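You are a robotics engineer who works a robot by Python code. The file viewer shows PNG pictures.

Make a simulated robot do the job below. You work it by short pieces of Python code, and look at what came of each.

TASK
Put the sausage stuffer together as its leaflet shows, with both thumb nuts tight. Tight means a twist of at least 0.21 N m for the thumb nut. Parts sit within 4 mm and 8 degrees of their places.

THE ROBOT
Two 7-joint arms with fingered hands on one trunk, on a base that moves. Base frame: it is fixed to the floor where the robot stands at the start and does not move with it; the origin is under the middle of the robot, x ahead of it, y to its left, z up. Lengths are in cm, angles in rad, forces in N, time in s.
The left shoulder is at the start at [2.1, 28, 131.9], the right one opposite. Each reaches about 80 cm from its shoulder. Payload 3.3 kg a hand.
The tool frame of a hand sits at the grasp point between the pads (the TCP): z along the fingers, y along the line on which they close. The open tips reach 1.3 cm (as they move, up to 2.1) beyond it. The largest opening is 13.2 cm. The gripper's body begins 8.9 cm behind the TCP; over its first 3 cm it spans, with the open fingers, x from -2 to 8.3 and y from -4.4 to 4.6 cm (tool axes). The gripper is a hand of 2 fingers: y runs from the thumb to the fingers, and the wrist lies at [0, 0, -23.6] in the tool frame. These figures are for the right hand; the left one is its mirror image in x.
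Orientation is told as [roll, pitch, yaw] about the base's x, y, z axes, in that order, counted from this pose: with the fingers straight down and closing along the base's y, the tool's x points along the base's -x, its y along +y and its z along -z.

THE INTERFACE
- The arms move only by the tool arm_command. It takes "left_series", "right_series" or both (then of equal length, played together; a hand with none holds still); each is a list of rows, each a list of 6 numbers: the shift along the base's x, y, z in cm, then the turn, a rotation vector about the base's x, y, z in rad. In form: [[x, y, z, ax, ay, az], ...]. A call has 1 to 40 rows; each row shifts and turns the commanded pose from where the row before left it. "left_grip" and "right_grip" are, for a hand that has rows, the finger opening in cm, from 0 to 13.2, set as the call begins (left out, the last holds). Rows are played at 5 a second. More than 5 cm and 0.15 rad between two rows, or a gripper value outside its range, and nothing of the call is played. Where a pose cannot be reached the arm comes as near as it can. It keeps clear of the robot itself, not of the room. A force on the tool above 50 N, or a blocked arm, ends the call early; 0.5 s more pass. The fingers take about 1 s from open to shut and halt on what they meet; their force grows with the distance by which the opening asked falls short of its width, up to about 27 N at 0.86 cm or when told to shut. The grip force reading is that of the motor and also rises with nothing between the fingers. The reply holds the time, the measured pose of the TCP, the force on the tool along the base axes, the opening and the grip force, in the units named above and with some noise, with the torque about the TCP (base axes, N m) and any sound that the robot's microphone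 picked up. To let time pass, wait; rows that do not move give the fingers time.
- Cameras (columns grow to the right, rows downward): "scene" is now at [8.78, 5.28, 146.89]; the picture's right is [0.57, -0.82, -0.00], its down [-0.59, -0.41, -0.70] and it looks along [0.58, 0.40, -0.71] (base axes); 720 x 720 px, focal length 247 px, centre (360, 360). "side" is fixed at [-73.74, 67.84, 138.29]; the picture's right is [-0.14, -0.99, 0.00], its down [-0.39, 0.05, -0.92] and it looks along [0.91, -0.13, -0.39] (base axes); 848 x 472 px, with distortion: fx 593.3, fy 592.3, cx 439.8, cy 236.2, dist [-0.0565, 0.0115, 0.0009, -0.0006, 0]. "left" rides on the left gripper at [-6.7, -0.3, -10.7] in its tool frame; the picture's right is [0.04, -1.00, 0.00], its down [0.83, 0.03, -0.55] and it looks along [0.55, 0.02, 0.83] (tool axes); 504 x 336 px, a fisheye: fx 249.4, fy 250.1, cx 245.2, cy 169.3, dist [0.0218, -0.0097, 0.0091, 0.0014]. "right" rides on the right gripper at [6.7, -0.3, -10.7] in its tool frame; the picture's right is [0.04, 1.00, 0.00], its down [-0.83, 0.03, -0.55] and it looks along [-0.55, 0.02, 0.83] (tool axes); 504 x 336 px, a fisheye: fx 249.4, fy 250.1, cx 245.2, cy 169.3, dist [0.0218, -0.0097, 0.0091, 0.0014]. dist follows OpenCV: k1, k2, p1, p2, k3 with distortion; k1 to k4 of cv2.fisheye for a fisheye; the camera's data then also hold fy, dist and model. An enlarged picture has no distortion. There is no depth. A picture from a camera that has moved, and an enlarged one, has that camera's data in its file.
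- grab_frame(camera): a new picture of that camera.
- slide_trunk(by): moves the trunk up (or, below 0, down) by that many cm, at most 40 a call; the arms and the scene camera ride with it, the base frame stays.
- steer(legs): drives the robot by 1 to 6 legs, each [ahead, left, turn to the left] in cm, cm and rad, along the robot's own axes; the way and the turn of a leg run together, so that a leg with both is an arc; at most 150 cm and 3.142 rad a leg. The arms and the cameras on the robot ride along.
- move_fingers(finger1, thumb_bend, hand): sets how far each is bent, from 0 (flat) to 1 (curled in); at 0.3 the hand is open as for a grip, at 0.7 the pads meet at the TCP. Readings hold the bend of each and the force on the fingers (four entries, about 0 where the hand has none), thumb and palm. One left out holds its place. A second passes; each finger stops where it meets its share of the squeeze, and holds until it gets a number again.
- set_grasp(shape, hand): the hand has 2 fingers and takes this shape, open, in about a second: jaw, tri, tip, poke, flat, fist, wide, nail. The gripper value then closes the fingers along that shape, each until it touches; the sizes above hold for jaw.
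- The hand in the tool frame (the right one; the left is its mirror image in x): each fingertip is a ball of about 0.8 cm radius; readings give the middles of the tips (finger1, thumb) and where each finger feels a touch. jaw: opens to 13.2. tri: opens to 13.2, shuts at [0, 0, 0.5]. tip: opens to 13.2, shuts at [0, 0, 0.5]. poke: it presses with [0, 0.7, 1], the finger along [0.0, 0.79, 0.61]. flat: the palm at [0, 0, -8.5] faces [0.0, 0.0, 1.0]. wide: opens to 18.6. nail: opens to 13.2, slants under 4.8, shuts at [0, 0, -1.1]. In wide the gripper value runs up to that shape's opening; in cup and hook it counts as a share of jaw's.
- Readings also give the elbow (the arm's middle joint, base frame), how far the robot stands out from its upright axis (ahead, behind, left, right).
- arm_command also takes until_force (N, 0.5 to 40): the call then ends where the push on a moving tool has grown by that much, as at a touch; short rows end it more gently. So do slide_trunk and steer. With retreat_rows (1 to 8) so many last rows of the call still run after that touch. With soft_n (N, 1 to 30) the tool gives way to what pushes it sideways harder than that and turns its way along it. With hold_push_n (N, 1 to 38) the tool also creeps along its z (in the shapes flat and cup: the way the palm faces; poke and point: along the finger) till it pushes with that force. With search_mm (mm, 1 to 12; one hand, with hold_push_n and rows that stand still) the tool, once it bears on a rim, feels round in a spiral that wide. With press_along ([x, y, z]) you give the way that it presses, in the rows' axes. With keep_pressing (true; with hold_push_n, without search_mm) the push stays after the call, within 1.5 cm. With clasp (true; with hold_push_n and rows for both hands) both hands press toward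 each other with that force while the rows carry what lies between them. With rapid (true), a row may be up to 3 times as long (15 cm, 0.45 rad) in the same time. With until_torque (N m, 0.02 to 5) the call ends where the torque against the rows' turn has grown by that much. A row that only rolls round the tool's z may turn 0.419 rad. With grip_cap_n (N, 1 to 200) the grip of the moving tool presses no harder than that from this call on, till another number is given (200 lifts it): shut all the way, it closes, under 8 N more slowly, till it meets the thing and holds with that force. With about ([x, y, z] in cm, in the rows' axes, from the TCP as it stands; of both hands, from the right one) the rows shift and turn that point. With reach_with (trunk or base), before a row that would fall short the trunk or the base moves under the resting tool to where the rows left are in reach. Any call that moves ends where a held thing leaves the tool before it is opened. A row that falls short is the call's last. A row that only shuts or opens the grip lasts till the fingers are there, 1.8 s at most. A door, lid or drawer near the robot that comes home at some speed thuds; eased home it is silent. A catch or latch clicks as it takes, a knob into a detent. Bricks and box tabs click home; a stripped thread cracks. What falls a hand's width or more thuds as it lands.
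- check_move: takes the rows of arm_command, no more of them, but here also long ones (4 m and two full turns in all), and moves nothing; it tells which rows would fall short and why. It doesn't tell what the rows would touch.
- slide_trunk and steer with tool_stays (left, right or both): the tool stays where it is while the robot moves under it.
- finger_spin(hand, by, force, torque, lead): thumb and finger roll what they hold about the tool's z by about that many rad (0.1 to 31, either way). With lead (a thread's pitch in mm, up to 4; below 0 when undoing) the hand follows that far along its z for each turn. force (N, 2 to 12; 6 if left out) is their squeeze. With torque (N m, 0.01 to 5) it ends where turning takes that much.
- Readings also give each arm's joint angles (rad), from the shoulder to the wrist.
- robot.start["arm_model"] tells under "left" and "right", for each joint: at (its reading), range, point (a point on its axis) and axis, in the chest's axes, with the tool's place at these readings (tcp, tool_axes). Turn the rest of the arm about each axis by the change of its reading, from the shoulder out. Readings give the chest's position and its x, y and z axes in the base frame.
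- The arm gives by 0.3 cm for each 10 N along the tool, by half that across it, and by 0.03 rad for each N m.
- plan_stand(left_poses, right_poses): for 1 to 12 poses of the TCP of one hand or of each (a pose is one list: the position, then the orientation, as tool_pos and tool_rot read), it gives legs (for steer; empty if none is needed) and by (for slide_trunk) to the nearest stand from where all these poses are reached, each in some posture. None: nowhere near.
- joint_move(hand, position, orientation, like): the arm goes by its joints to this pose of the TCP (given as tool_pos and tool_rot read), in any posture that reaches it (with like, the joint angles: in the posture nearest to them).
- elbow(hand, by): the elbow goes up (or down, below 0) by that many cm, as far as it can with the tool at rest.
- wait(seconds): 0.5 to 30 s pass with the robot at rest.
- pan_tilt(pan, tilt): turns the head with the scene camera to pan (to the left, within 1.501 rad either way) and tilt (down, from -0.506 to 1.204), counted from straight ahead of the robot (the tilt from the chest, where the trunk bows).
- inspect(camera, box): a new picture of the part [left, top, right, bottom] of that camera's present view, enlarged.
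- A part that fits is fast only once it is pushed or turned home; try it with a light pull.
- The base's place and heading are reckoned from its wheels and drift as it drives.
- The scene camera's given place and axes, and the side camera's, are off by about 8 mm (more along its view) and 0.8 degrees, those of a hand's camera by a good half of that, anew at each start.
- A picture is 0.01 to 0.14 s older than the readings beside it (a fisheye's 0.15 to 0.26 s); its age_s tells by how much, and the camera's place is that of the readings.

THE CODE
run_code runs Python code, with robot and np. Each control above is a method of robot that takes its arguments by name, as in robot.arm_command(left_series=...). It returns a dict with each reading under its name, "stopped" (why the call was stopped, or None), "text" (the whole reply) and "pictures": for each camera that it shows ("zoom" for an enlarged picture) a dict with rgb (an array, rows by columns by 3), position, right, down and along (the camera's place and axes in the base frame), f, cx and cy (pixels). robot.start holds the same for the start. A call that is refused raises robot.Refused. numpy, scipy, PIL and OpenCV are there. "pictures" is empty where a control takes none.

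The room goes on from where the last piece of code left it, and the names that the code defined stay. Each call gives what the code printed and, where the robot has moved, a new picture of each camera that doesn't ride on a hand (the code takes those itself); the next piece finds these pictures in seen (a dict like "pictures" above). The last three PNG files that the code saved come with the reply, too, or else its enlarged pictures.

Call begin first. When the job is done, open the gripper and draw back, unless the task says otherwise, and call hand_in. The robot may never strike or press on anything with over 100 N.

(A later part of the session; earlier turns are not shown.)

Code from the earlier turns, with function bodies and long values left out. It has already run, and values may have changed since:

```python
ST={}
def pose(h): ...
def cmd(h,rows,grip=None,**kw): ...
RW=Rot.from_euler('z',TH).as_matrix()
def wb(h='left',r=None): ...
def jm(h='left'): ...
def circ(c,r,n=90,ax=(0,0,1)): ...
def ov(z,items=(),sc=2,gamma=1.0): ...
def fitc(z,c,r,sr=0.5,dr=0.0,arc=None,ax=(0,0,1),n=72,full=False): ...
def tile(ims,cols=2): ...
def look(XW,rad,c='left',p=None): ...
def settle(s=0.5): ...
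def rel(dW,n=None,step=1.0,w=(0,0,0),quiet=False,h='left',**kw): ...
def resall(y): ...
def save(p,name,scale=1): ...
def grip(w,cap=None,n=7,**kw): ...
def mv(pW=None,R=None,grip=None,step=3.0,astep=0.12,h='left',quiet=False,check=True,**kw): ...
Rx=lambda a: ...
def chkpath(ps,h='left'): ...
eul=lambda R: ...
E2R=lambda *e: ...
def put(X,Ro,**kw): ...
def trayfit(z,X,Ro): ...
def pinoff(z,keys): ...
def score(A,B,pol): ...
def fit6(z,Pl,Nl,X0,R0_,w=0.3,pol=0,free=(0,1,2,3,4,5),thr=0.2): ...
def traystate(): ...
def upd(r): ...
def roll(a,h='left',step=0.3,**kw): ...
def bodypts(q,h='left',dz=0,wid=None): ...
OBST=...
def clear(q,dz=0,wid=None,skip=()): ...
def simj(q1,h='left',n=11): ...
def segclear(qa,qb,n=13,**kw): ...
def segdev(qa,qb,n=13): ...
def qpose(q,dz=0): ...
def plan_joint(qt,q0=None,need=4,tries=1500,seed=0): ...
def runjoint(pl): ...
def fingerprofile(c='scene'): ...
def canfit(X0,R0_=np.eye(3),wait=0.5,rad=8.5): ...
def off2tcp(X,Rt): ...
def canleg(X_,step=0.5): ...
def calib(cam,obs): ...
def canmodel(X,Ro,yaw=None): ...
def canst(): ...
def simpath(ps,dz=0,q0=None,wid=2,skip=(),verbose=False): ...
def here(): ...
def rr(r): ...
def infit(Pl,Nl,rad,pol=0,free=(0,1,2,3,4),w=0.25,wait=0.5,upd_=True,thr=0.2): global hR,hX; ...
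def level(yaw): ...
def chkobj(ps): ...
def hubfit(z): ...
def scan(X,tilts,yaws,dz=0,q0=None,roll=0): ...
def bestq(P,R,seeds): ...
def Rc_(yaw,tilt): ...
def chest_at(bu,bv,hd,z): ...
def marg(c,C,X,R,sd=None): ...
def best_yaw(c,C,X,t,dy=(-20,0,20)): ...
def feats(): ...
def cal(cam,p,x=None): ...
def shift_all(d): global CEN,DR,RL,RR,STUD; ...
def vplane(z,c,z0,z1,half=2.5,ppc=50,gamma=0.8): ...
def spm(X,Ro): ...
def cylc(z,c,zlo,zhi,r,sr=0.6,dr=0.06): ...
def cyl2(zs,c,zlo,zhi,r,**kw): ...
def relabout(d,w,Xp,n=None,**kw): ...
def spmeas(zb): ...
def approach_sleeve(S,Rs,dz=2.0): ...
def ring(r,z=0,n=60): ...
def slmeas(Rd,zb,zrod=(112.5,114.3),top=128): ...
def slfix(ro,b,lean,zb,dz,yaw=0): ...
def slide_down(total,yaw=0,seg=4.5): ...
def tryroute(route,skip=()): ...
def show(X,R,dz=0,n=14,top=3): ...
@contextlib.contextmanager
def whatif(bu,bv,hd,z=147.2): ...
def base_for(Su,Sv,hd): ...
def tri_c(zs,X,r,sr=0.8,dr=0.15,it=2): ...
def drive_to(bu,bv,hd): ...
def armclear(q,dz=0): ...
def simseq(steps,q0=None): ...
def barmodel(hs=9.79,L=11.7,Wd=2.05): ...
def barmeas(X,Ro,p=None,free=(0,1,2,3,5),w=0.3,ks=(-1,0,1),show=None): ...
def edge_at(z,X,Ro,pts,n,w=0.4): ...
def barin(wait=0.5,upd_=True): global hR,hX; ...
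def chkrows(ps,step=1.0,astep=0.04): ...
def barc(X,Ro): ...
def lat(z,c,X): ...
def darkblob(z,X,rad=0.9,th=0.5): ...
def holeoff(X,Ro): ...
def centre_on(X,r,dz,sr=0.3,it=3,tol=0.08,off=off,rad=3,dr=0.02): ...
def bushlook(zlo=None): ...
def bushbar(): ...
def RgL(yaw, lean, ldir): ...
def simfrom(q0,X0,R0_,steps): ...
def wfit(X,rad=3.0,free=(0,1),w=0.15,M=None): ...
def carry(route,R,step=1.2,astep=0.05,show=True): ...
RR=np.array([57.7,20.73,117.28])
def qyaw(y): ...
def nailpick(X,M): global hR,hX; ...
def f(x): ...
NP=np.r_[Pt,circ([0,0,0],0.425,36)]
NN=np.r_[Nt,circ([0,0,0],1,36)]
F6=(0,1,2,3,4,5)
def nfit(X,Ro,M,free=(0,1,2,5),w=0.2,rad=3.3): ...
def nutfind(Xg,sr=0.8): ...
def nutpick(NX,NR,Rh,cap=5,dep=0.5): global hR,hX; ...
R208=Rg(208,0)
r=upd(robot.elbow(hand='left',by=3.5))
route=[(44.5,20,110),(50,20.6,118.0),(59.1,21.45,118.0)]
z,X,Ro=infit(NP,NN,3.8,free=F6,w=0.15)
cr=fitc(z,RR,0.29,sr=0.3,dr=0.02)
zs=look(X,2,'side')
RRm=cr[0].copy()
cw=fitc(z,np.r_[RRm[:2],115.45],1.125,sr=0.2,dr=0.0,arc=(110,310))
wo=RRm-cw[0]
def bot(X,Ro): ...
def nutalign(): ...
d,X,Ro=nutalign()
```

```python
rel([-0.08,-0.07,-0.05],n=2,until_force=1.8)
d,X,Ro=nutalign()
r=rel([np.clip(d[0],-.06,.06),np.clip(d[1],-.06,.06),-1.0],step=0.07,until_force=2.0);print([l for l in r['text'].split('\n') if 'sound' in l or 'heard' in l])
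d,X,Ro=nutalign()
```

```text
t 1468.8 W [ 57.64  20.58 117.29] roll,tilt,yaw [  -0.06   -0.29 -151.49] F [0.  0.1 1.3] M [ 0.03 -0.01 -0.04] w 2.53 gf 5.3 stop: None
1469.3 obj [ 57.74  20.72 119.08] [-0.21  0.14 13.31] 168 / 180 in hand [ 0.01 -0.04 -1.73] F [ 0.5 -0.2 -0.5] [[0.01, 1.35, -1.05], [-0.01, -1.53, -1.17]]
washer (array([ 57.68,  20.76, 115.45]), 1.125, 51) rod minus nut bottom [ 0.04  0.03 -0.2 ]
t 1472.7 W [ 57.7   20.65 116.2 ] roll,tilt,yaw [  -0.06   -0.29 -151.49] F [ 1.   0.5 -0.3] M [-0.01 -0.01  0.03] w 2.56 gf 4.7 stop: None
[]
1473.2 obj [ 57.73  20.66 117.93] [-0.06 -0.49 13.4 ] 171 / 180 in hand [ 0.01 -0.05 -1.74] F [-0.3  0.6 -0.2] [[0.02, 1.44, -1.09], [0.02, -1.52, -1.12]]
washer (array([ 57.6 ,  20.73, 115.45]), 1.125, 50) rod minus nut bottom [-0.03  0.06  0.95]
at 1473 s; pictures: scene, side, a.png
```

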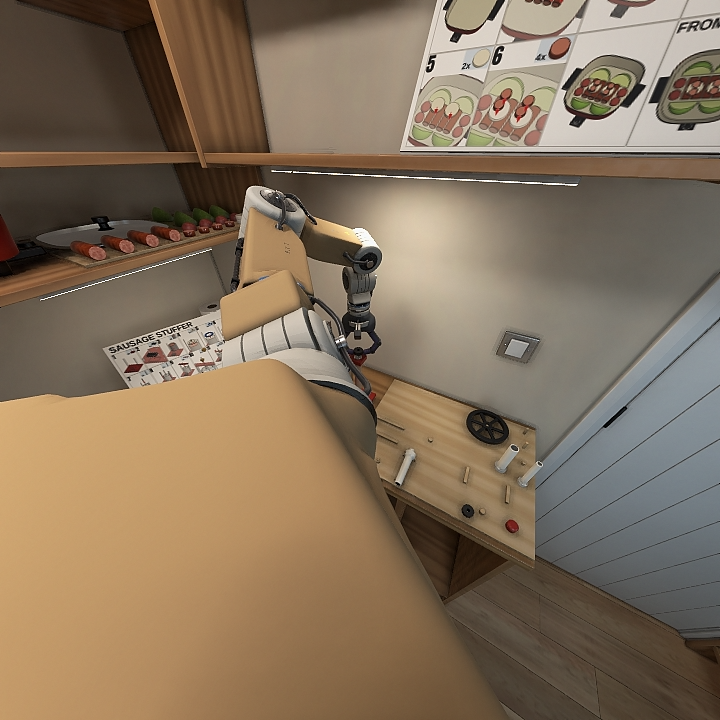

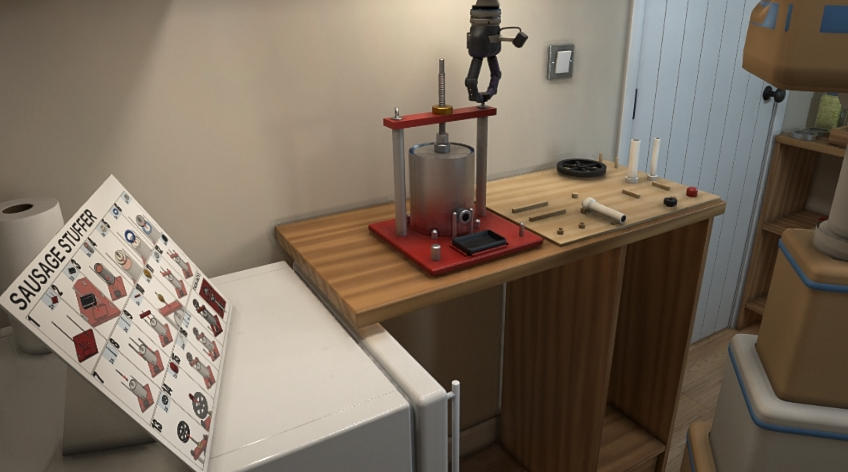

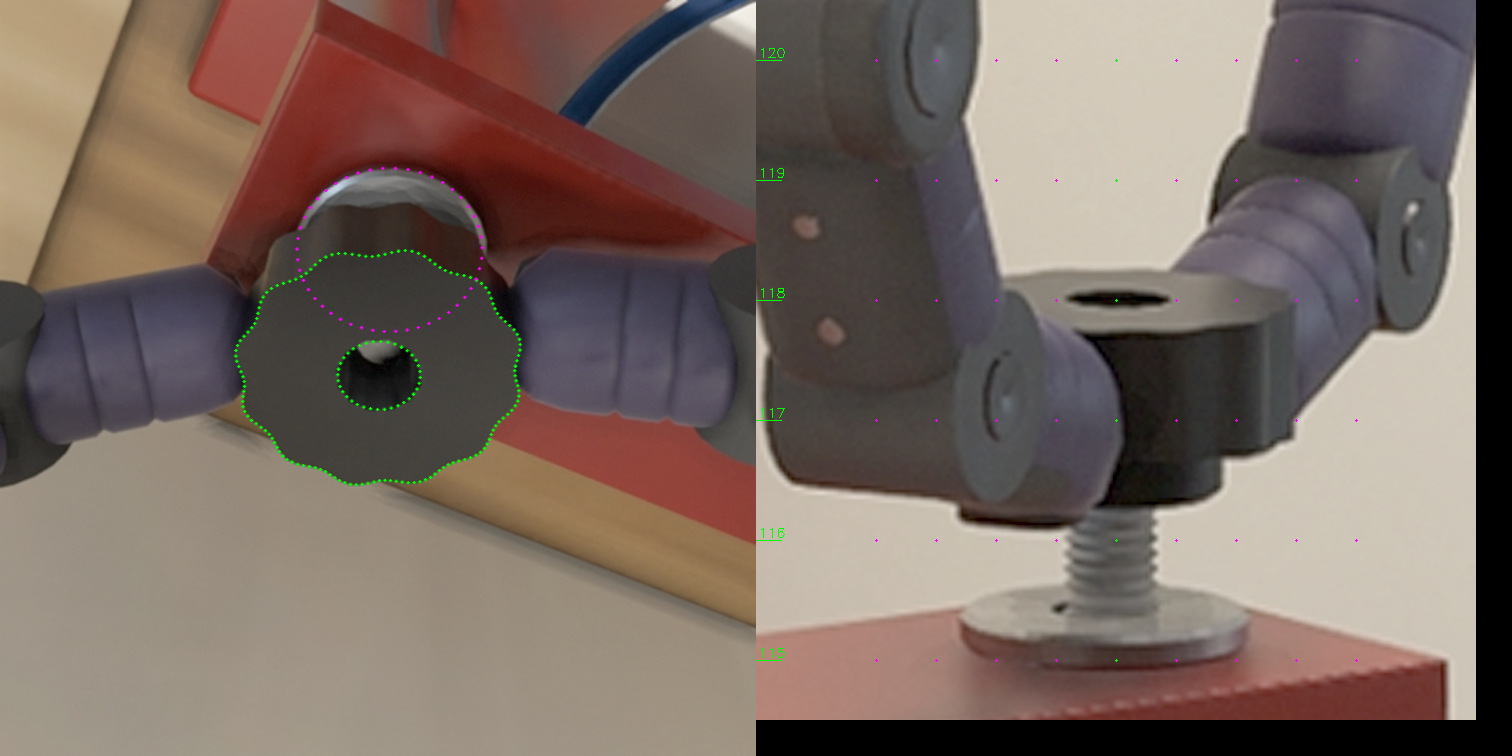

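```python
def snd(r): 
    for l in r['text'].split('\n'):
        if any(k in l.lower() for k in('sound','heard','click','crack','snap')): print('  SOUND',l)
r=rel([0,0,-1.1],step=0.07,until_force=2.0);snd(r)
z,X,Ro=infit(NP,NN,3.8,free=F6,w=0.15);zs=look(X,2,'side');jm()
save(tile([ov(z,[NP@Ro.T+X],sc=1.5,gamma=0.7),vplane(zs,RRm,114.5,120.5,half=3,ppc=120,gamma=0.6)]),'a.png')
```

```text
t 1476.2 W [ 57.59  20.68 115.72] roll,tilt,yaw [  -0.06   -0.29 -151.49] F [1.4 1.4 1.2] M [-0.03  0.03  0.01] w 2.55 gf 5.3 stop: stopped in row 12 (left hand): the force on the tool changed by as much as was asked; the commanded pose now lies on the row's line, as far along as the tool got
1476.7 obj [ 57.81  20.87 117.37] [-0.11  0.04 13.38] 168 / 180 in hand [ 0.06 -0.05 -1.75] F [1.1 1.5 1.7] [[0.0, 1.39, -1.13], [-0.02, -1.48, -1.19]]
q [ 0.33  1.84 -0.77  1.56 -1.13  0.25  1.2 ] margin [1.48 0.73 1.79 0.96 0.33 1.75 1.8 ] elbow [ 39.06  27.27 153.71] chest z 147.54
at 1477 s; pictures: scene, side, a.png
```

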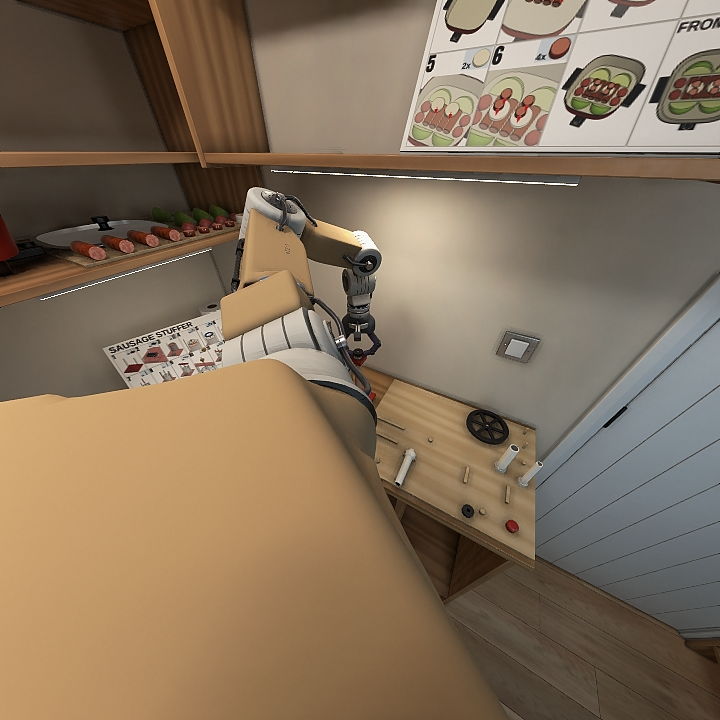

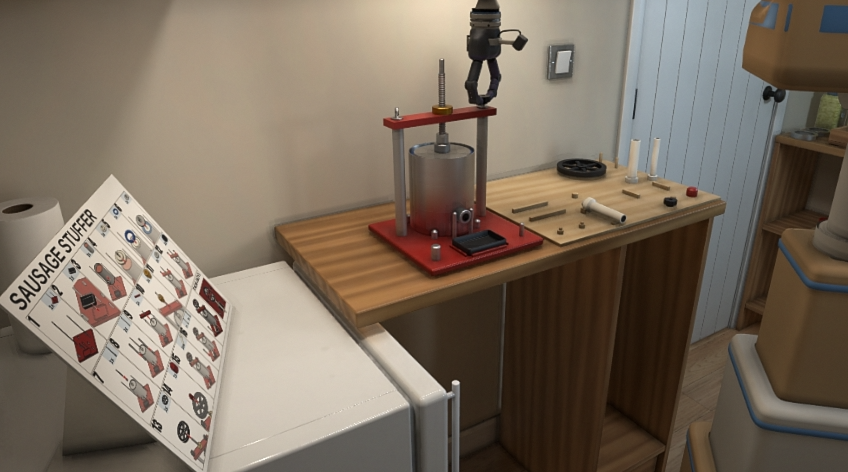

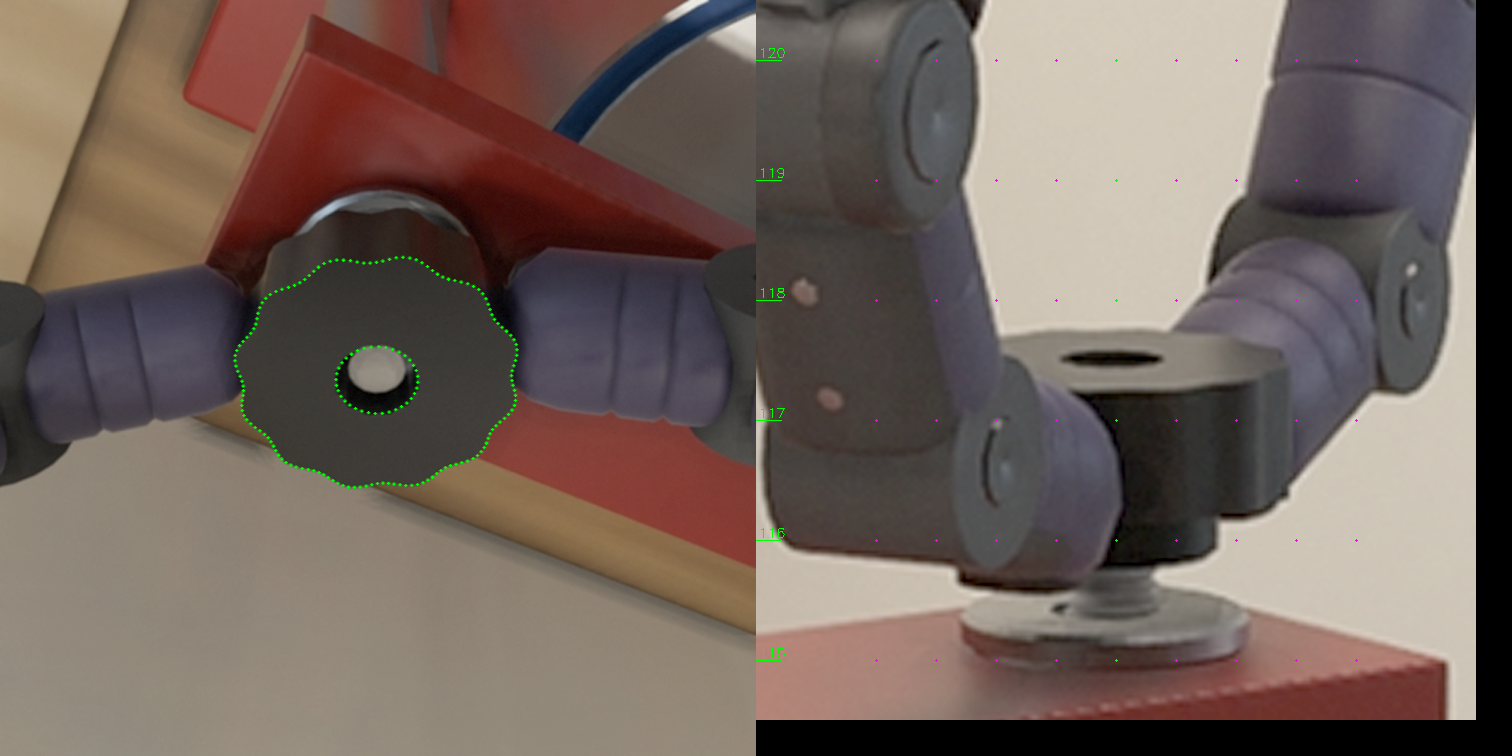

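```python
rel([0.04,0.06,0],n=1);grip(4.0,n=6)
z,NX,NR,P,R=nfit(X,Ro,(NP,NN),free=F6)
rel([0,0,3.6],step=0.8)
r=upd(robot.set_grasp(shape='jaw',hand='left'));grip(4.2,cap=200,n=8)
def spin(a,step=0.4,h='left',**kw):
    "roll about the tool axis; a>0 = counter-clockwise seen from above"
    P,R=pose(h);n=int(np.ceil(abs(a)/step));r=cmd(h,[np.r_[0,0,0,-R[:,2]*a/n]]*n,**kw);wb(h,r);snd(r);print('    q',r[h+'_joint angles']);return r
spin(1.35)
z,NX,NR,P,R=nfit(NX,NR,(NP,NN),free=F6,w=0.25);zs=look(NX,2,'side')
save(tile([ov(z,[NP@NR.T+NX],sc=1.5,gamma=0.7),vplane(zs,RRm,114.5,120.5,half=3,ppc=120,gamma=0.6)]),'a.png')
```

```text
t 1477.2 W [ 57.63  20.7  115.71] roll,tilt,yaw [  -0.06   -0.29 -151.49] F [0.  0.  1.1] M [ 0.02 -0.04 -0.01] w 2.55 gf 5.1 stop: None
t 1479.3 W [ 57.67  20.7  115.63] roll,tilt,yaw [  -0.06   -0.29 -151.49] F [ 0.7 -0.1 -0.6] M [-0.01  0.   -0.01] w 3.95 gf 0.1 stop: None
  fingers [0.0, 0.1, 0.0, 0.0, 0.0, 0.1] [[0.06, 2.77, -1.0], [0.01, -2.79, -1.12]]
nut [ 57.88  20.69 117.39] [-0.05 -0.26 13.31] 165 tool [-0.03 -0.06 -1.79]
t 1481.2 W [ 57.78  20.65 119.18] roll,tilt,yaw [   0.     -0.34 -151.55] F [ 0.3  0.3 -0.2] M [0.01 0.02 0.02] w 3.95 gf 0.1 stop: None
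t 1485.5 W [ 57.78  20.66 119.13] roll,tilt,yaw [   0.     -0.34 -151.49] F [-0.1  0.   0.3] M [-0.   -0.01  0.01] w 4.29 gf 0.0 stop: None
  fingers [0.0, 0.1, 0.1, 0.0, 0.0, 0.1] [[-0.07, 2.94, 0.47], [0.03, -2.9, 0.42]]
t 1486.9 W [ 57.75  20.57 119.26] roll,tilt,yaw [  0.06   0.11 -74.03] F [ 0.   1.  -0.2] M [ 0.05 -0.02  0.03] w 4.29 gf 0.0 stop: None
    q [0.354, 1.883, -0.702, 1.552, -1.243, 0.297, 2.525]
nut [ 57.73  20.63 117.41] [-0.07  0.07 13.38] 150 tool [0.07 0.03 1.79]
at 1487 s; pictures: scene, side, a.png
```

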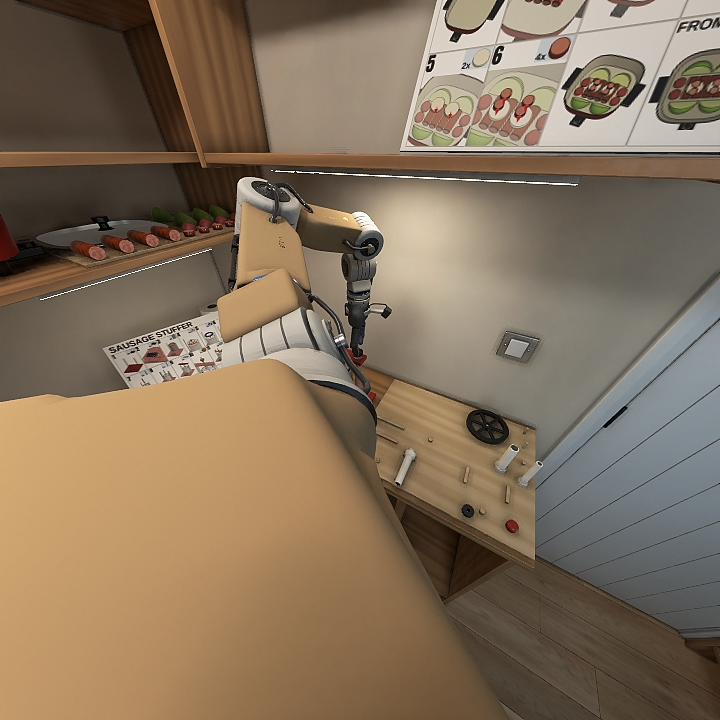

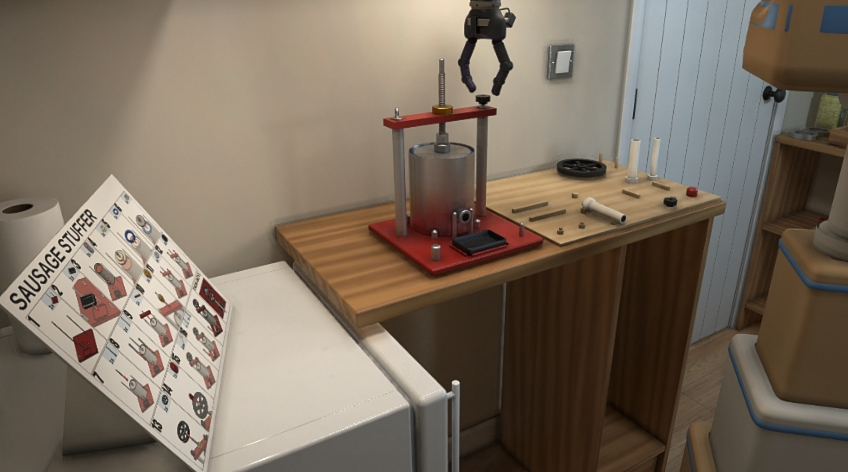

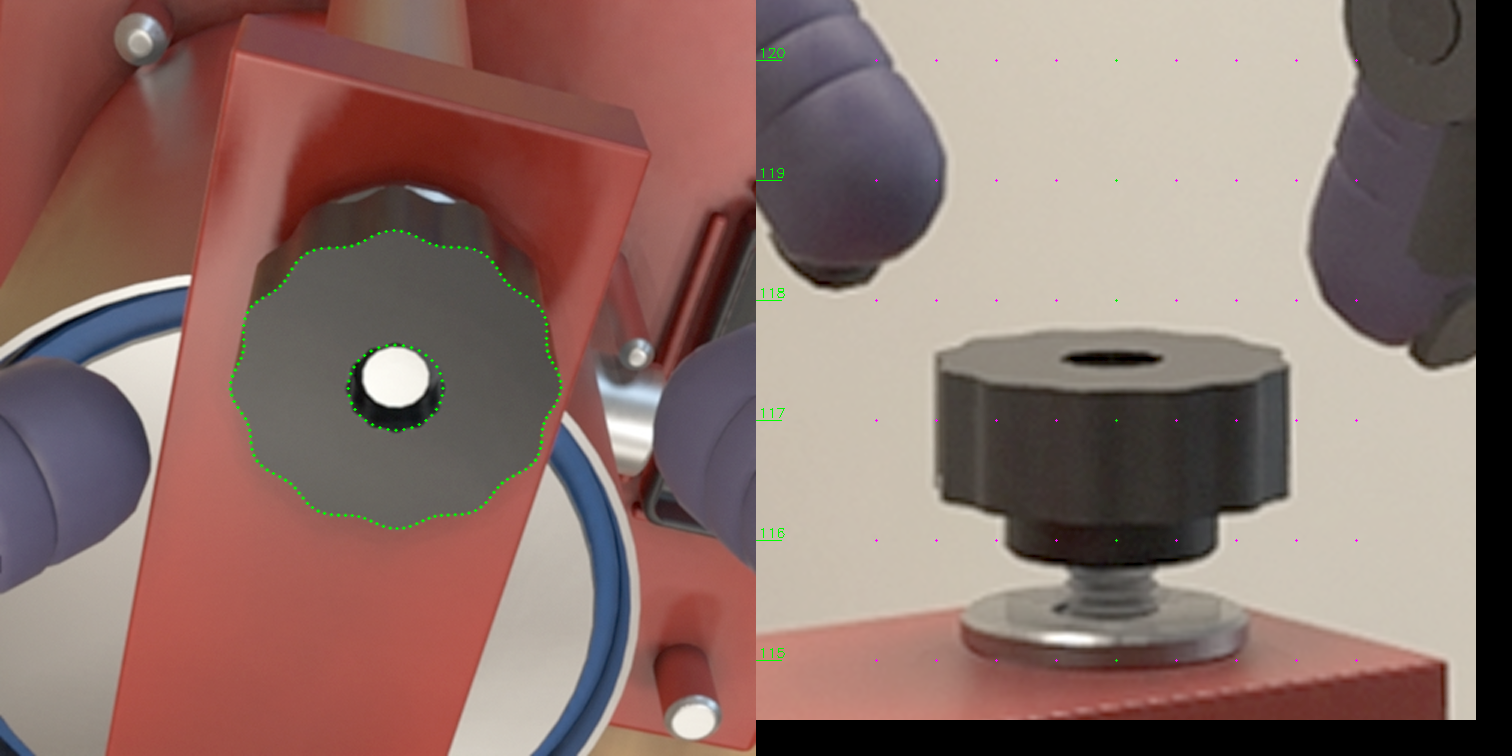

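```python
spin(np.radians(12))
def nutcentre(dep=0.58,it=3):
    global NX,NR
    for i in range(it+1):
        z,NX,NR,P,R=nfit(NX,NR,(NP,NN),w=0.25);d=NX-[0,0,dep]-(P+R@np.array([0,0,0.47]));print('    d',d)
        if (np.abs(d[:2]).max()<0.07 and abs(d[2])<0.1) or i==it: break
        r=rel(d,step=0.3,until_force=2.5,quiet=True)
        if r['stopped']: break
    return z
z=nutcentre()
grip(0.0,cap=8,n=9);print(ST.get('left_touch'))
r=spin(-np.radians(300),step=0.25,hold_push_n=2,until_torque=0.12);print(r['stopped'],r.get('left_touch'))
z,NX,NR,P,R=nfit(NX,NR,(NP,NN),free=F6,w=0.25);zs=look(NX,2,'side')
save(tile([ov(z,[NP@NR.T+NX],sc=1.5,gamma=0.7),vplane(zs,RRm,114.5,120.5,half=3,ppc=120,gamma=0.6)]),'a.png')
```

```text
t 1488.0 W [ 57.58  20.61 119.26] roll,tilt,yaw [  0.34   0.23 -62.22] F [ 0.  -0.4 -0.6] M [-0.05  0.03  0.  ] w 4.29 gf 0.0 stop: None
    q [0.398, 1.874, -0.719, 1.555, -1.262, 0.279, 2.728]
nut [ 57.58  20.75 117.52] [-0.07  0.07 13.38] 155 tool [0.08 0.01 1.78]
    d [-0.02  0.07 -1.89]
nut [ 57.7   20.69 117.42] [-0.07  0.07 13.52] 147 tool [-0.1  -0.02 -0.04]
    d [ 0.02 -0.1  -0.07]
nut [ 57.75  20.68 117.5 ] [-0.07  0.07 13.47] 154 tool [-0.01  0.   -0.14]
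    d [-0.   -0.    0.03]
t 1494.5 W [ 57.74  20.69 117.26] roll,tilt,yaw [  0.34   0.29 -62.4 ] F [-0.9 -0.6  0.3] M [ 0.05 -0.02 -0.03] w 2.68 gf 7.3 stop: None
  fingers [5.9, 0.0, 0.0, 0.0, 7.0, 0.0] [[0.04, 2.04, 0.51], [0.05, -1.96, 0.43]]
[[0.06, 1.53, 0.5], [-0.02, -1.47, 0.36]]
t 1499.2 W [ 57.73  20.66 117.1 ] roll,tilt,yaw [ 0.17  0.06 -2.29] F [-0.5 -0.8  1.4] M [-0.   -0.01  0.08] w 2.56 gf 7.6 stop: None
    q [-0.405, 2.267, -0.852, 1.677, -0.195, 0.524, -2.033]
None [[-0.04, 1.57, 0.51], [0.0, -1.43, 0.56]]
nut [ 57.8   20.7  117.46] [-0.02 -0.05 15.49] 168 tool [-0.03  0.05 -0.22]
at 1500 s; pictures: scene, side, a.png
```

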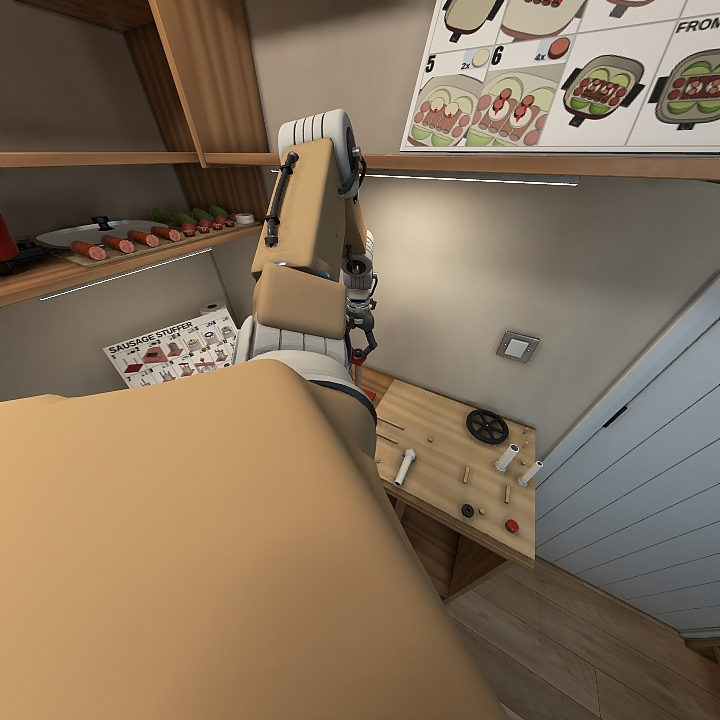

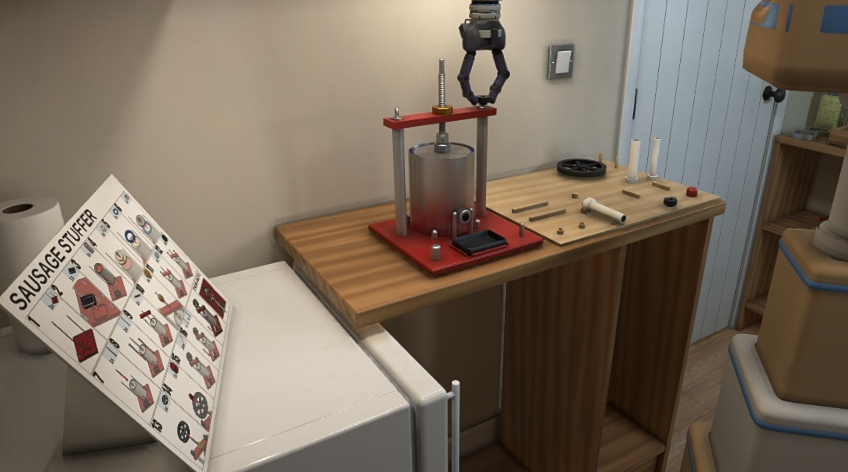

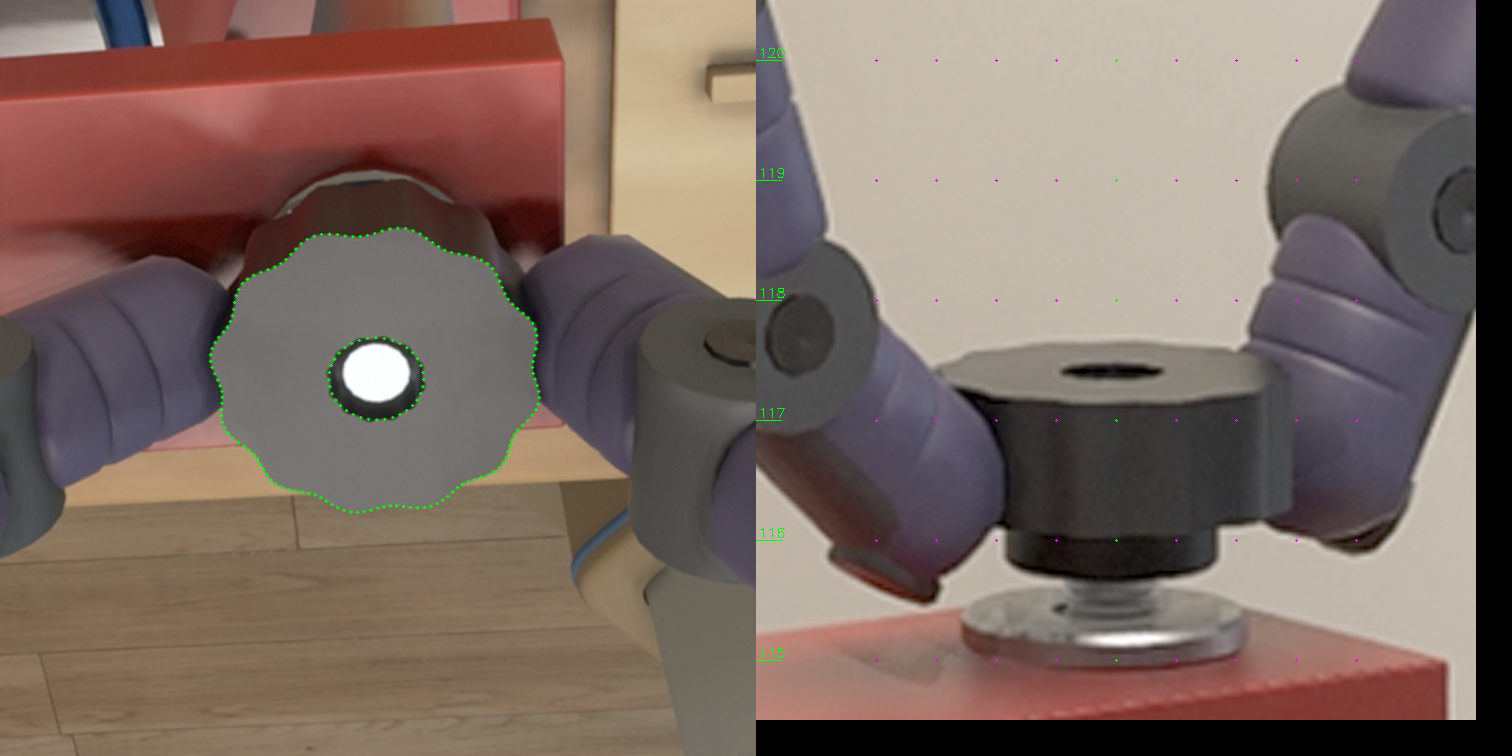

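```python
jm();print(clear(np.array(ST['left_joint angles']),skip=tuple(OBST)))
def torq(n=3):
    m=[]
    for i in range(n): m.append(settle(0.5)['left_moment'][2])
    return round(float(np.mean(m)),3),m
def stroke(deg=270,cap=9,tq=0.12,step=0.25,j7=2.45,dep=0.5):
    global NX,NR
    grip(4.0,n=5)
    back=j7-ST['left_joint angles'][6];spin(back,step=0.38)
    z,NX,NR,P,R=nfit(NX,NR,(NP,NN),w=0.25)
    a=np.degrees(np.arctan2(R[1,1],R[0,1]))-eul(NR)[2]-15;a=(a+15)%30-15
    if abs(a)>3: spin(-np.radians(a))
    nutcentre(dep)
    grip(0.0,cap=cap,n=8)
    a=np.radians(deg);n=int(np.ceil(a/step));R=pose('left')[1]
    r=cmd('left',[np.r_[0,0,-0.125*deg/360/n,R[:,2]*a/n]]*n,until_torque=tq);wb('left',r);snd(r);print('    q',r['left_joint angles'],r.get('left_touch'))
    print('    torque',torq(2),'clear',clear(np.array(ST['left_joint angles']),skip=tuple(OBST)));return r
r=stroke()
z,NX,NR,P,R=nfit(NX,NR,(NP,NN),w=0.25);zs=look(NX,2,'side')
save(tile([ov(z,[NP@NR.T+NX],sc=1.5,gamma=0.7),vplane(zs,RRm,114.5,120.5,half=3,ppc=120,gamma=0.6)]),'a.png')
```

```text
q [-0.4   2.27 -0.85  1.68 -0.2   0.52 -2.03] margin [0.75 0.3  1.71 0.84 1.27 1.48 0.97] elbow [ 41.35  17.76 162.48] chest z 147.49
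(6.1, 'shelf')
t 1501.5 W [ 57.78  20.67 117.13] roll,tilt,yaw [ 0.06 -0.   -1.95] F [ 0.3 -0.   0.3] M [ 0.01 -0.03 -0.04] w 4.03 gf 0.0 stop: None
  fingers [0.0, 0.1, 0.0, 0.0, 0.1, 0.1] [[0.03, 2.75, 0.44], [-0.02, -2.88, 0.5]]
t 1504.3 W [ 57.81  20.66 117.12] roll,tilt,yaw [  -0.23    0.52 -105.42] F [ 0.1  0.3 -0.2] M [ 0.01 -0.02 -0.01] w 4.04 gf 0.1 stop: None
    q [0.335, 1.847, -0.735, 1.529, -1.192, 0.284, 1.974]
nut [ 57.71  20.69 117.36] [-0.02 -0.05 15.33] 152 tool [-0.01 -0.1  -0.29]
t 1505.3 W [ 57.69  20.58 117.18] roll,tilt,yaw [   0.06    0.46 -119.75] F [-0.8 -0.1 -0.6] M [-0.01  0.01  0.09] w 4.04 gf 0.1 stop: None
    q [0.297, 1.861, -0.721, 1.541, -1.166, 0.295, 1.742]
nut [ 57.74  20.69 117.47] [-0.02 -0.05 15.25] 161 tool [ 0.   -0.12 -0.22]
    d [-0.1   0.07  0.19]
nut [ 57.66  20.79 117.4 ] [-0.02 -0.05 15.39] 159 tool [ 0.02  0.01 -0.05]
    d [0.02 0.01 0.02]
t 1509.6 W [ 57.68  20.79 117.27] roll,tilt,yaw [  -0.11    0.46 -119.63] F [-1.5  1.  -0.6] M [0.01 0.02 0.  ] w 2.61 gf 9.0 stop: None
  fingers [6.6, 0.0, 0.0, 0.0, 8.2, 0.0] [[-0.02, 2.04, 0.41], [0.02, -2.0, 0.45]]
t 1513.9 W [ 57.7   20.77 117.27] roll,tilt,yaw [ -0.34  -0.4  -30.14] F [ 2.7 -0.9  0.1] M [ 0.01 -0.04  0.02] w 2.6 gf 8.8 stop: None
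    q [-0.468, 2.304, -0.892, 1.676, -0.075, 0.543, -2.464] [[-0.02, 1.46, 0.49], [0.03, -1.42, 0.46]]
    torque (0.035, [0.03, 0.04]) clear (5.8, 'shelf')
nut [ 57.73  20.72 117.31] [-0.02 -0.05 16.95] 159 tool [-0.07  0.07 -0.01]
at 1515 s; pictures: scene, side, a.png
```

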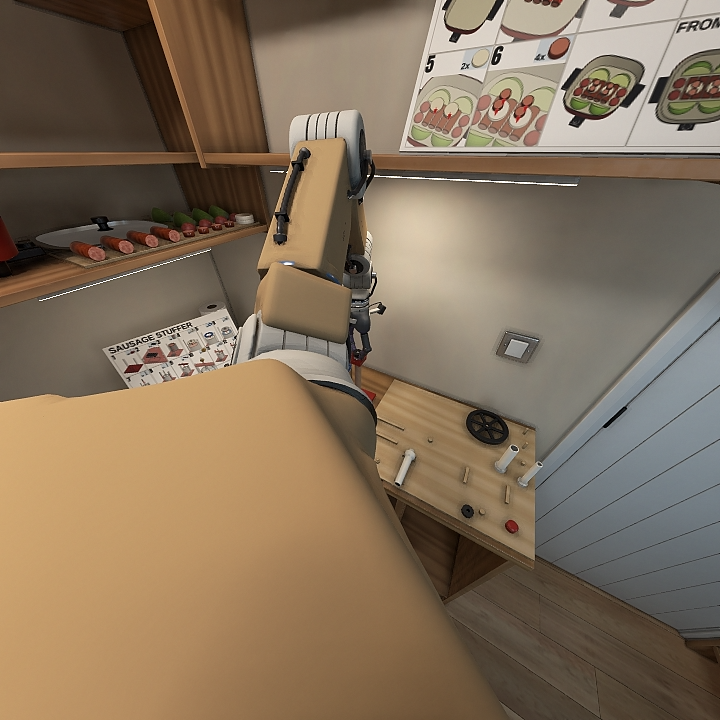

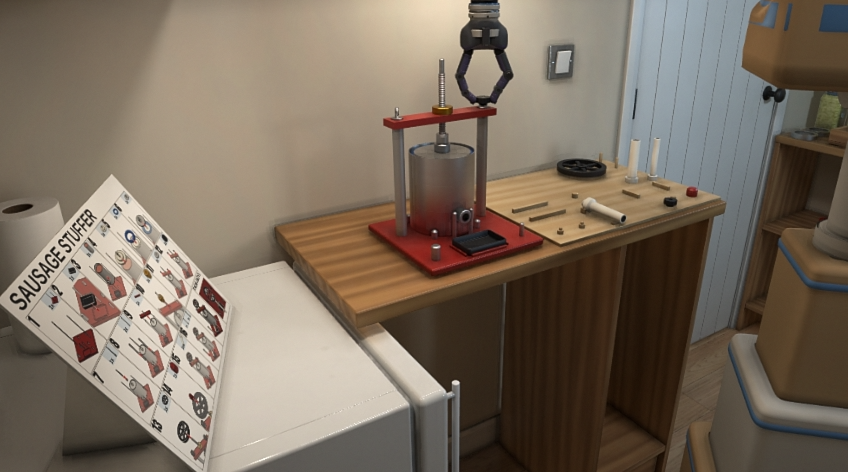

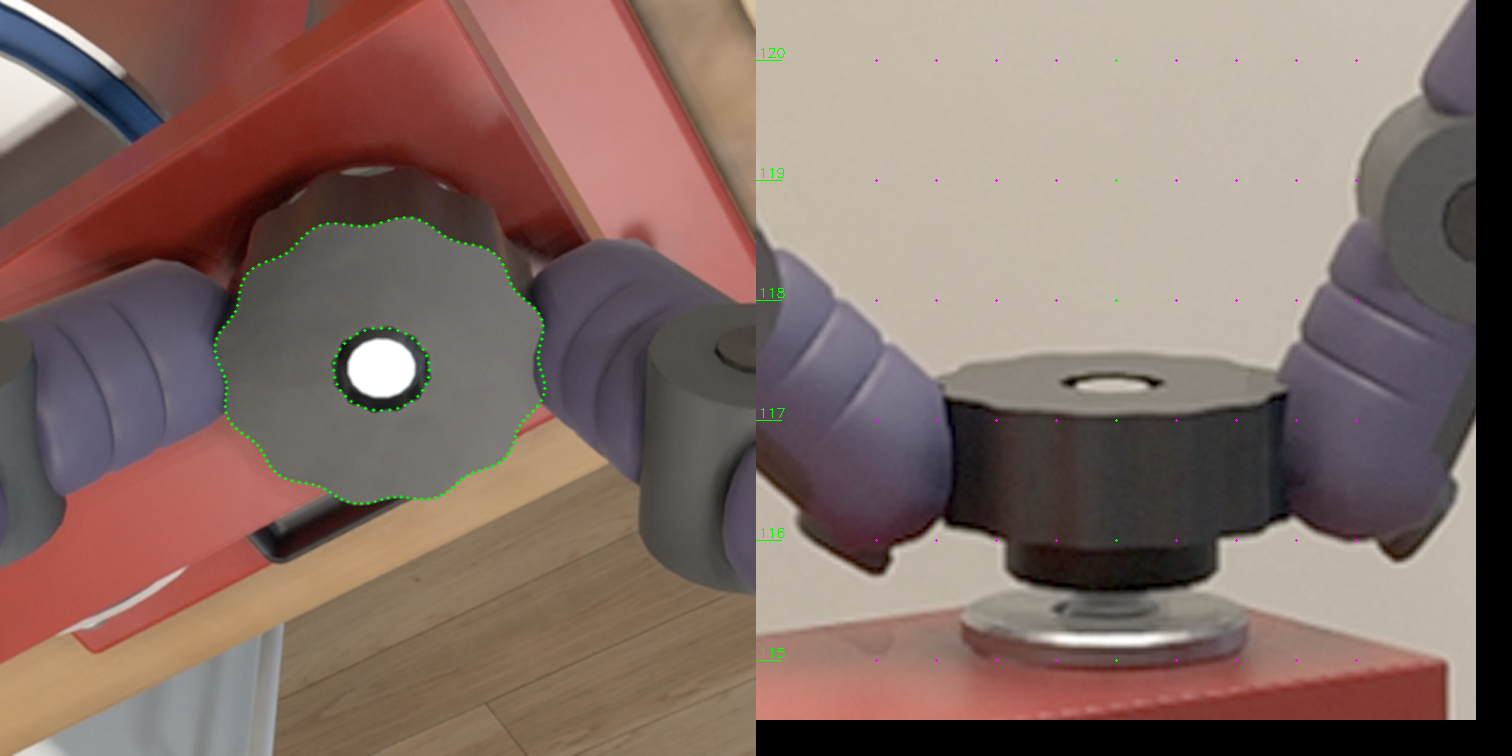

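```python
def hyaw():
    R=RW.T@pose('left')[1];return np.degrees(np.arctan2(-R[1,0],-R[0,0]))
def stroke(deg=270,cap=9,tq=0.12,step=0.25,y0=280,dep=0.5,turn=True):
    global NX,NR
    grip(4.0,n=5)
    z,NX,NR,P,R=nfit(NX,NR,(NP,NN),w=0.25)
    ph=(eul(NR)[2]+15)%30;yt=y0+((ph-y0+15)%30-15)
    back=(yt-hyaw())%360
    if ST['left_joint angles'][6]+np.radians(back)>3.6: back-=360
    spin(np.radians(back),step=0.38)
    nutcentre(dep)
    grip(0.0,cap=cap,n=8)
    if not turn: return
    a=np.radians(deg);n=int(np.ceil(a/step));R=pose('left')[1]
    r=cmd('left',[np.r_[0,0,-0.125*deg/360/n,R[:,2]*a/n]]*n,until_torque=tq);wb('left',r);snd(r);print('    q',r['left_joint angles'],r.get('left_touch'))
    print('    torque',torq(2),'clear',clear(np.array(ST['left_joint angles']),skip=tuple(OBST)));return r
print(hyaw())
ims=[]
for k in range(2):
    r=stroke();zs=look(NX,2,'side');ims.append(vplane(zs,RRm,114.5,118.5,half=3,ppc=120,gamma=0.6))
    if r['stopped']: break
save(tile(ims),'a.png')
```

```text
-30.137580023881302
t 1517.1 W [ 57.71  20.81 117.32] roll,tilt,yaw [ -0.34  -0.4  -29.68] F [ 0.5 -0.4 -0.1] M [-0.01 -0.02 -0.02] w 3.95 gf 0.1 stop: None
  fingers [0.0, 0.1, 0.0, 0.0, 0.0, 0.1] [[-0.04, 2.71, 0.55], [0.05, -2.82, 0.52]]
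nut [ 57.82  20.63 117.23] [-0.02 -0.05 17.06] 168 tool [-0.07  0.02  0.04]
t 1520.9 W [ 57.66  20.82 117.31] roll,tilt,yaw [ -0.74   0.29 -87.89] F [-0.4  0.5  0.3] M [ 0.05 -0.07  0.01] w 3.98 gf 0.0 stop: None
    q [0.379, 1.834, -0.747, 1.522, -1.23, 0.272, 2.267]
nut [ 57.79  20.69 117.26] [-0.02 -0.05 16.84] 170 tool [-0.07  0.1   0.06]
    d [ 0.11 -0.06 -0.09]
nut [ 57.69  20.66 117.32] [-0.02 -0.05 17.06] 171 tool [ 0.   -0.05 -0.04]
    d [-0.04  0.    0.01]
t 1525.0 W [ 57.69  20.69 117.24] roll,tilt,yaw [ -0.63   0.29 -88.06] F [-2.4  0.1 -0.2] M [-0.01  0.03 -0.03] w 2.46 gf 8.9 stop: None
  fingers [6.8, 0.1, 0.1, 0.0, 8.9, 0.1] [[0.02, 2.08, 0.52], [0.01, -1.99, 0.52]]
t 1529.2 W [ 57.68  20.58 117.14] roll,tilt,yaw [ 0.17 -0.8   1.95] F [-1.2 -1.4  0.2] M [-0.02  0.01  0.02] w 2.35 gf 9.6 stop: None
    q [-0.41, 2.255, -0.836, 1.656, -0.218, 0.546, -1.967] [[-0.03, 1.5, 0.52], [0.02, -1.47, 0.46]]
    torque (0.01, [0.04, -0.02]) clear (5.9, 'shelf')
t 1532.0 W [ 57.75  20.72 117.33] roll,tilt,yaw [ 0.06 -0.63  2.18] F [ 0.5 -0.2 -0.3] M [ 0.01 -0.02 -0.01] w 4.05 gf 0.1 stop: None
  fingers [0.0, 0.0, 0.1, 0.0, 0.1, 0.0] [[0.03, 2.88, 0.54], [0.04, -2.89, 0.44]]
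nut [ 57.84  20.55 117.23] [-0.02 -0.05 18.77] 168 tool [0.05 0.06 0.05]
t 1535.6 W [ 57.76  20.75 117.36] roll,tilt,yaw [ -0.8    0.06 -86.17] F [-0.2 -0.  -0.1] M [-0.02 -0.02  0.01] w 4.05 gf 0.0 stop: None
    q [0.316, 1.836, -0.698, 1.51, -1.225, 0.281, 2.299]
nut [ 57.73  20.7  117.05] [-0.02 -0.05 18.72] 167 tool [-0.02 -0.11  0.09]
    d [-0.1  -0.03 -0.12]
nut [ 57.59  20.62 117.16] [-0.02 -0.05 18.68] 168 tool [0.05 0.   0.04]
    d [ 0.    0.05 -0.07]
t 1539.7 W [ 57.77  20.63 117.14] roll,tilt,yaw [ -0.8   -0.06 -86.46] F [-0.8  0.6 -0.2] M [-0.   -0.01  0.01] w 2.44 gf 9.0 stop: None
  fingers [8.9, 0.0, 0.0, 0.1, 8.7, 0.1] [[-0.03, 1.91, 0.47], [-0.04, -2.16, 0.4]]
t 1543.9 W [ 57.62  20.77 116.97] roll,tilt,yaw [ 0.11 -0.86  3.44] F [1.7 2.4 0.8] M [ 0.02 -0.01  0.03] w 2.46 gf 8.7 stop: None
    q [-0.422, 2.269, -0.845, 1.662, -0.194, 0.546, -1.93] [[0.02, 1.57, 0.49], [0.0, -1.41, 0.37]]
    torque (0.035, [0.0, 0.07]) clear (6.0, 'shelf')
at 1545 s; pictures: scene, side, a.png
```

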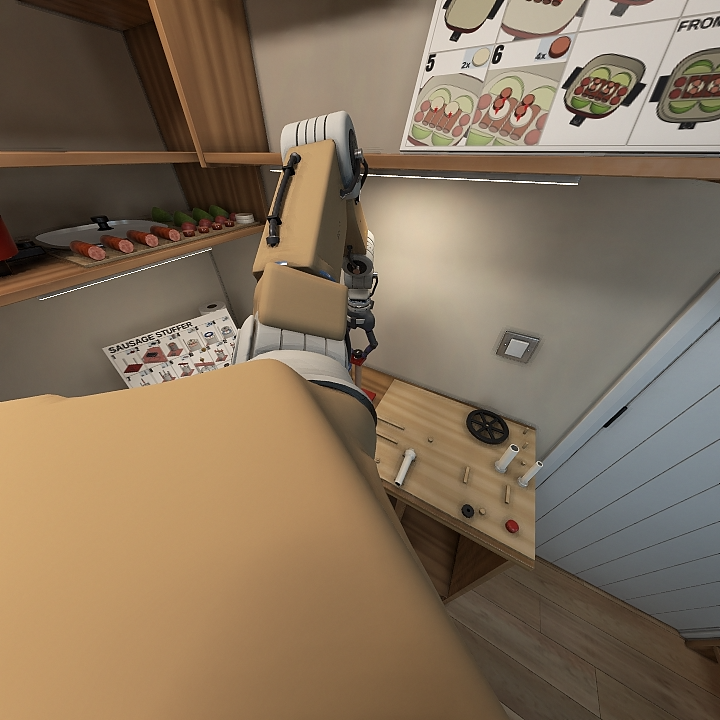

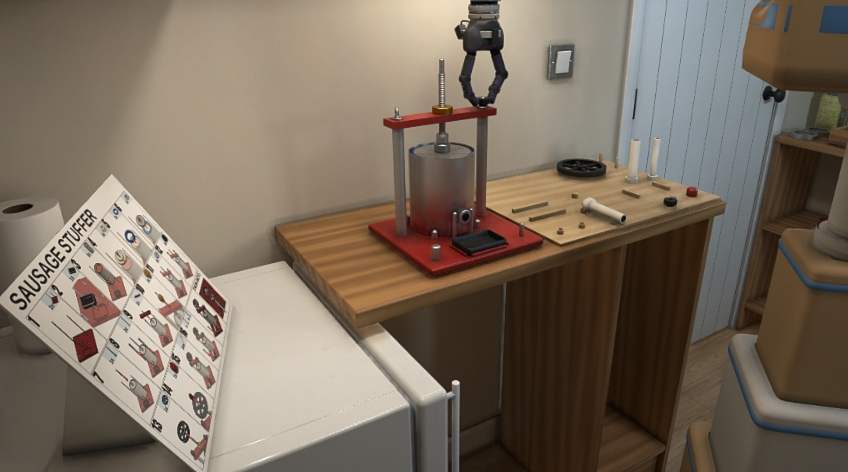

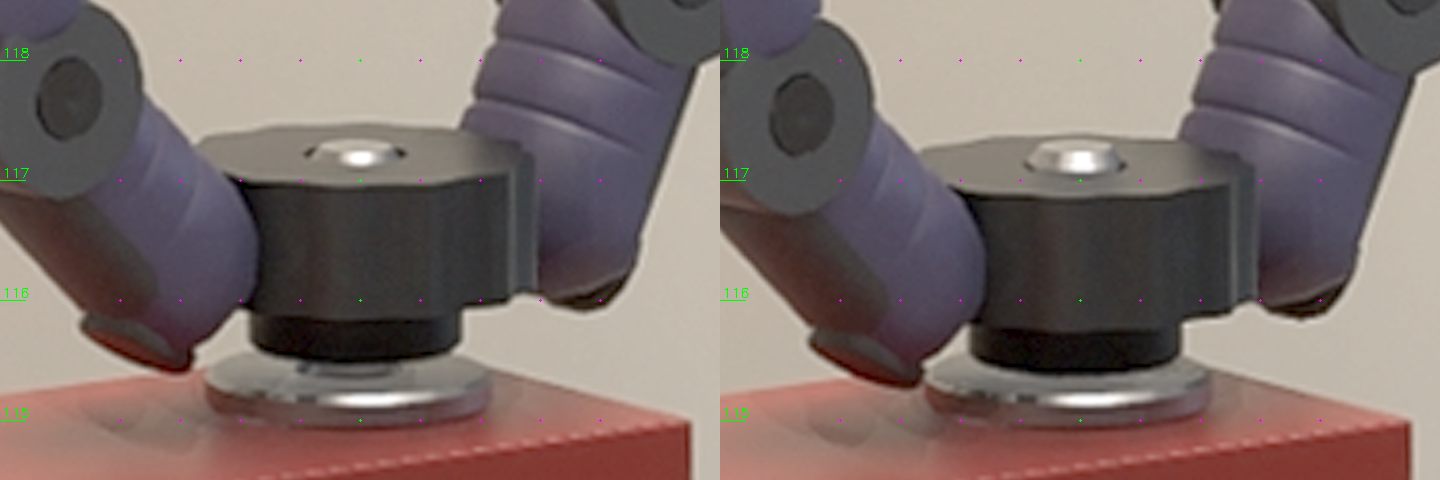

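```python
r=stroke(cap=10,step=0.13,dep=0.45);zs=look(NX,2,'side');save(vplane(zs,RRm,114.5,118.5,half=3,ppc=120,gamma=0.6),'a.png')
```

```text
t 1546.7 W [ 57.65  20.67 117.16] roll,tilt,yaw [ 0.17 -0.86  3.67] F [0.5 0.1 0. ] M [ 0.05 -0.   -0.01] w 3.94 gf 0.1 stop: None
  fingers [0.1, 0.0, 0.1, 0.1, 0.1, 0.1] [[-0.03, 2.84, 0.62], [0.0, -2.8, 0.52]]
nut [ 57.71  20.63 117.13] [-0.02 -0.05 20.32] 162 tool [-0.08  0.03  0.02]
t 1550.5 W [ 57.66  20.68 117.21] roll,tilt,yaw [ -1.15  -0.11 -84.63] F [0.1 0.1 0.1] M [-0.05 -0.03  0.  ] w 3.98 gf 0.0 stop: None
    q [0.332, 1.826, -0.702, 1.508, -1.241, 0.272, 2.321]
nut [ 57.71  20.73 117.08] [-0.02 -0.05 20.2 ] 156 tool [-0.03  0.01  0.09]
    d [ 0.02 -0.03 -0.07]
t 1553.3 W [ 57.69  20.68 117.15] roll,tilt,yaw [ -1.09  -0.17 -84.74] F [-0.4  1.4  0. ] M [-0.02  0.01 -0.03] w 2.52 gf 10.0 stop: None
  fingers [9.0, 0.0, 0.0, 0.0, 8.9, 0.0] [[-0.04, 1.98, 0.46], [0.03, -1.93, 0.36]]
t 1561.1 W [ 57.83  20.7  116.98] roll,tilt,yaw [ 0.4  -1.15  5.16] F [ 2.2  1.7 -1. ] M [ 0.05 -0.02  0.05] w 2.45 gf 9.9 stop: None
    q [-0.428, 2.267, -0.838, 1.656, -0.199, 0.555, -1.899] [[-0.07, 1.46, 0.52], [-0.01, -1.4, 0.43]]
    torque (0.025, [0.02, 0.03]) clear (5.9, 'shelf')
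at 1562 s; pictures: scene, side, a.png
```

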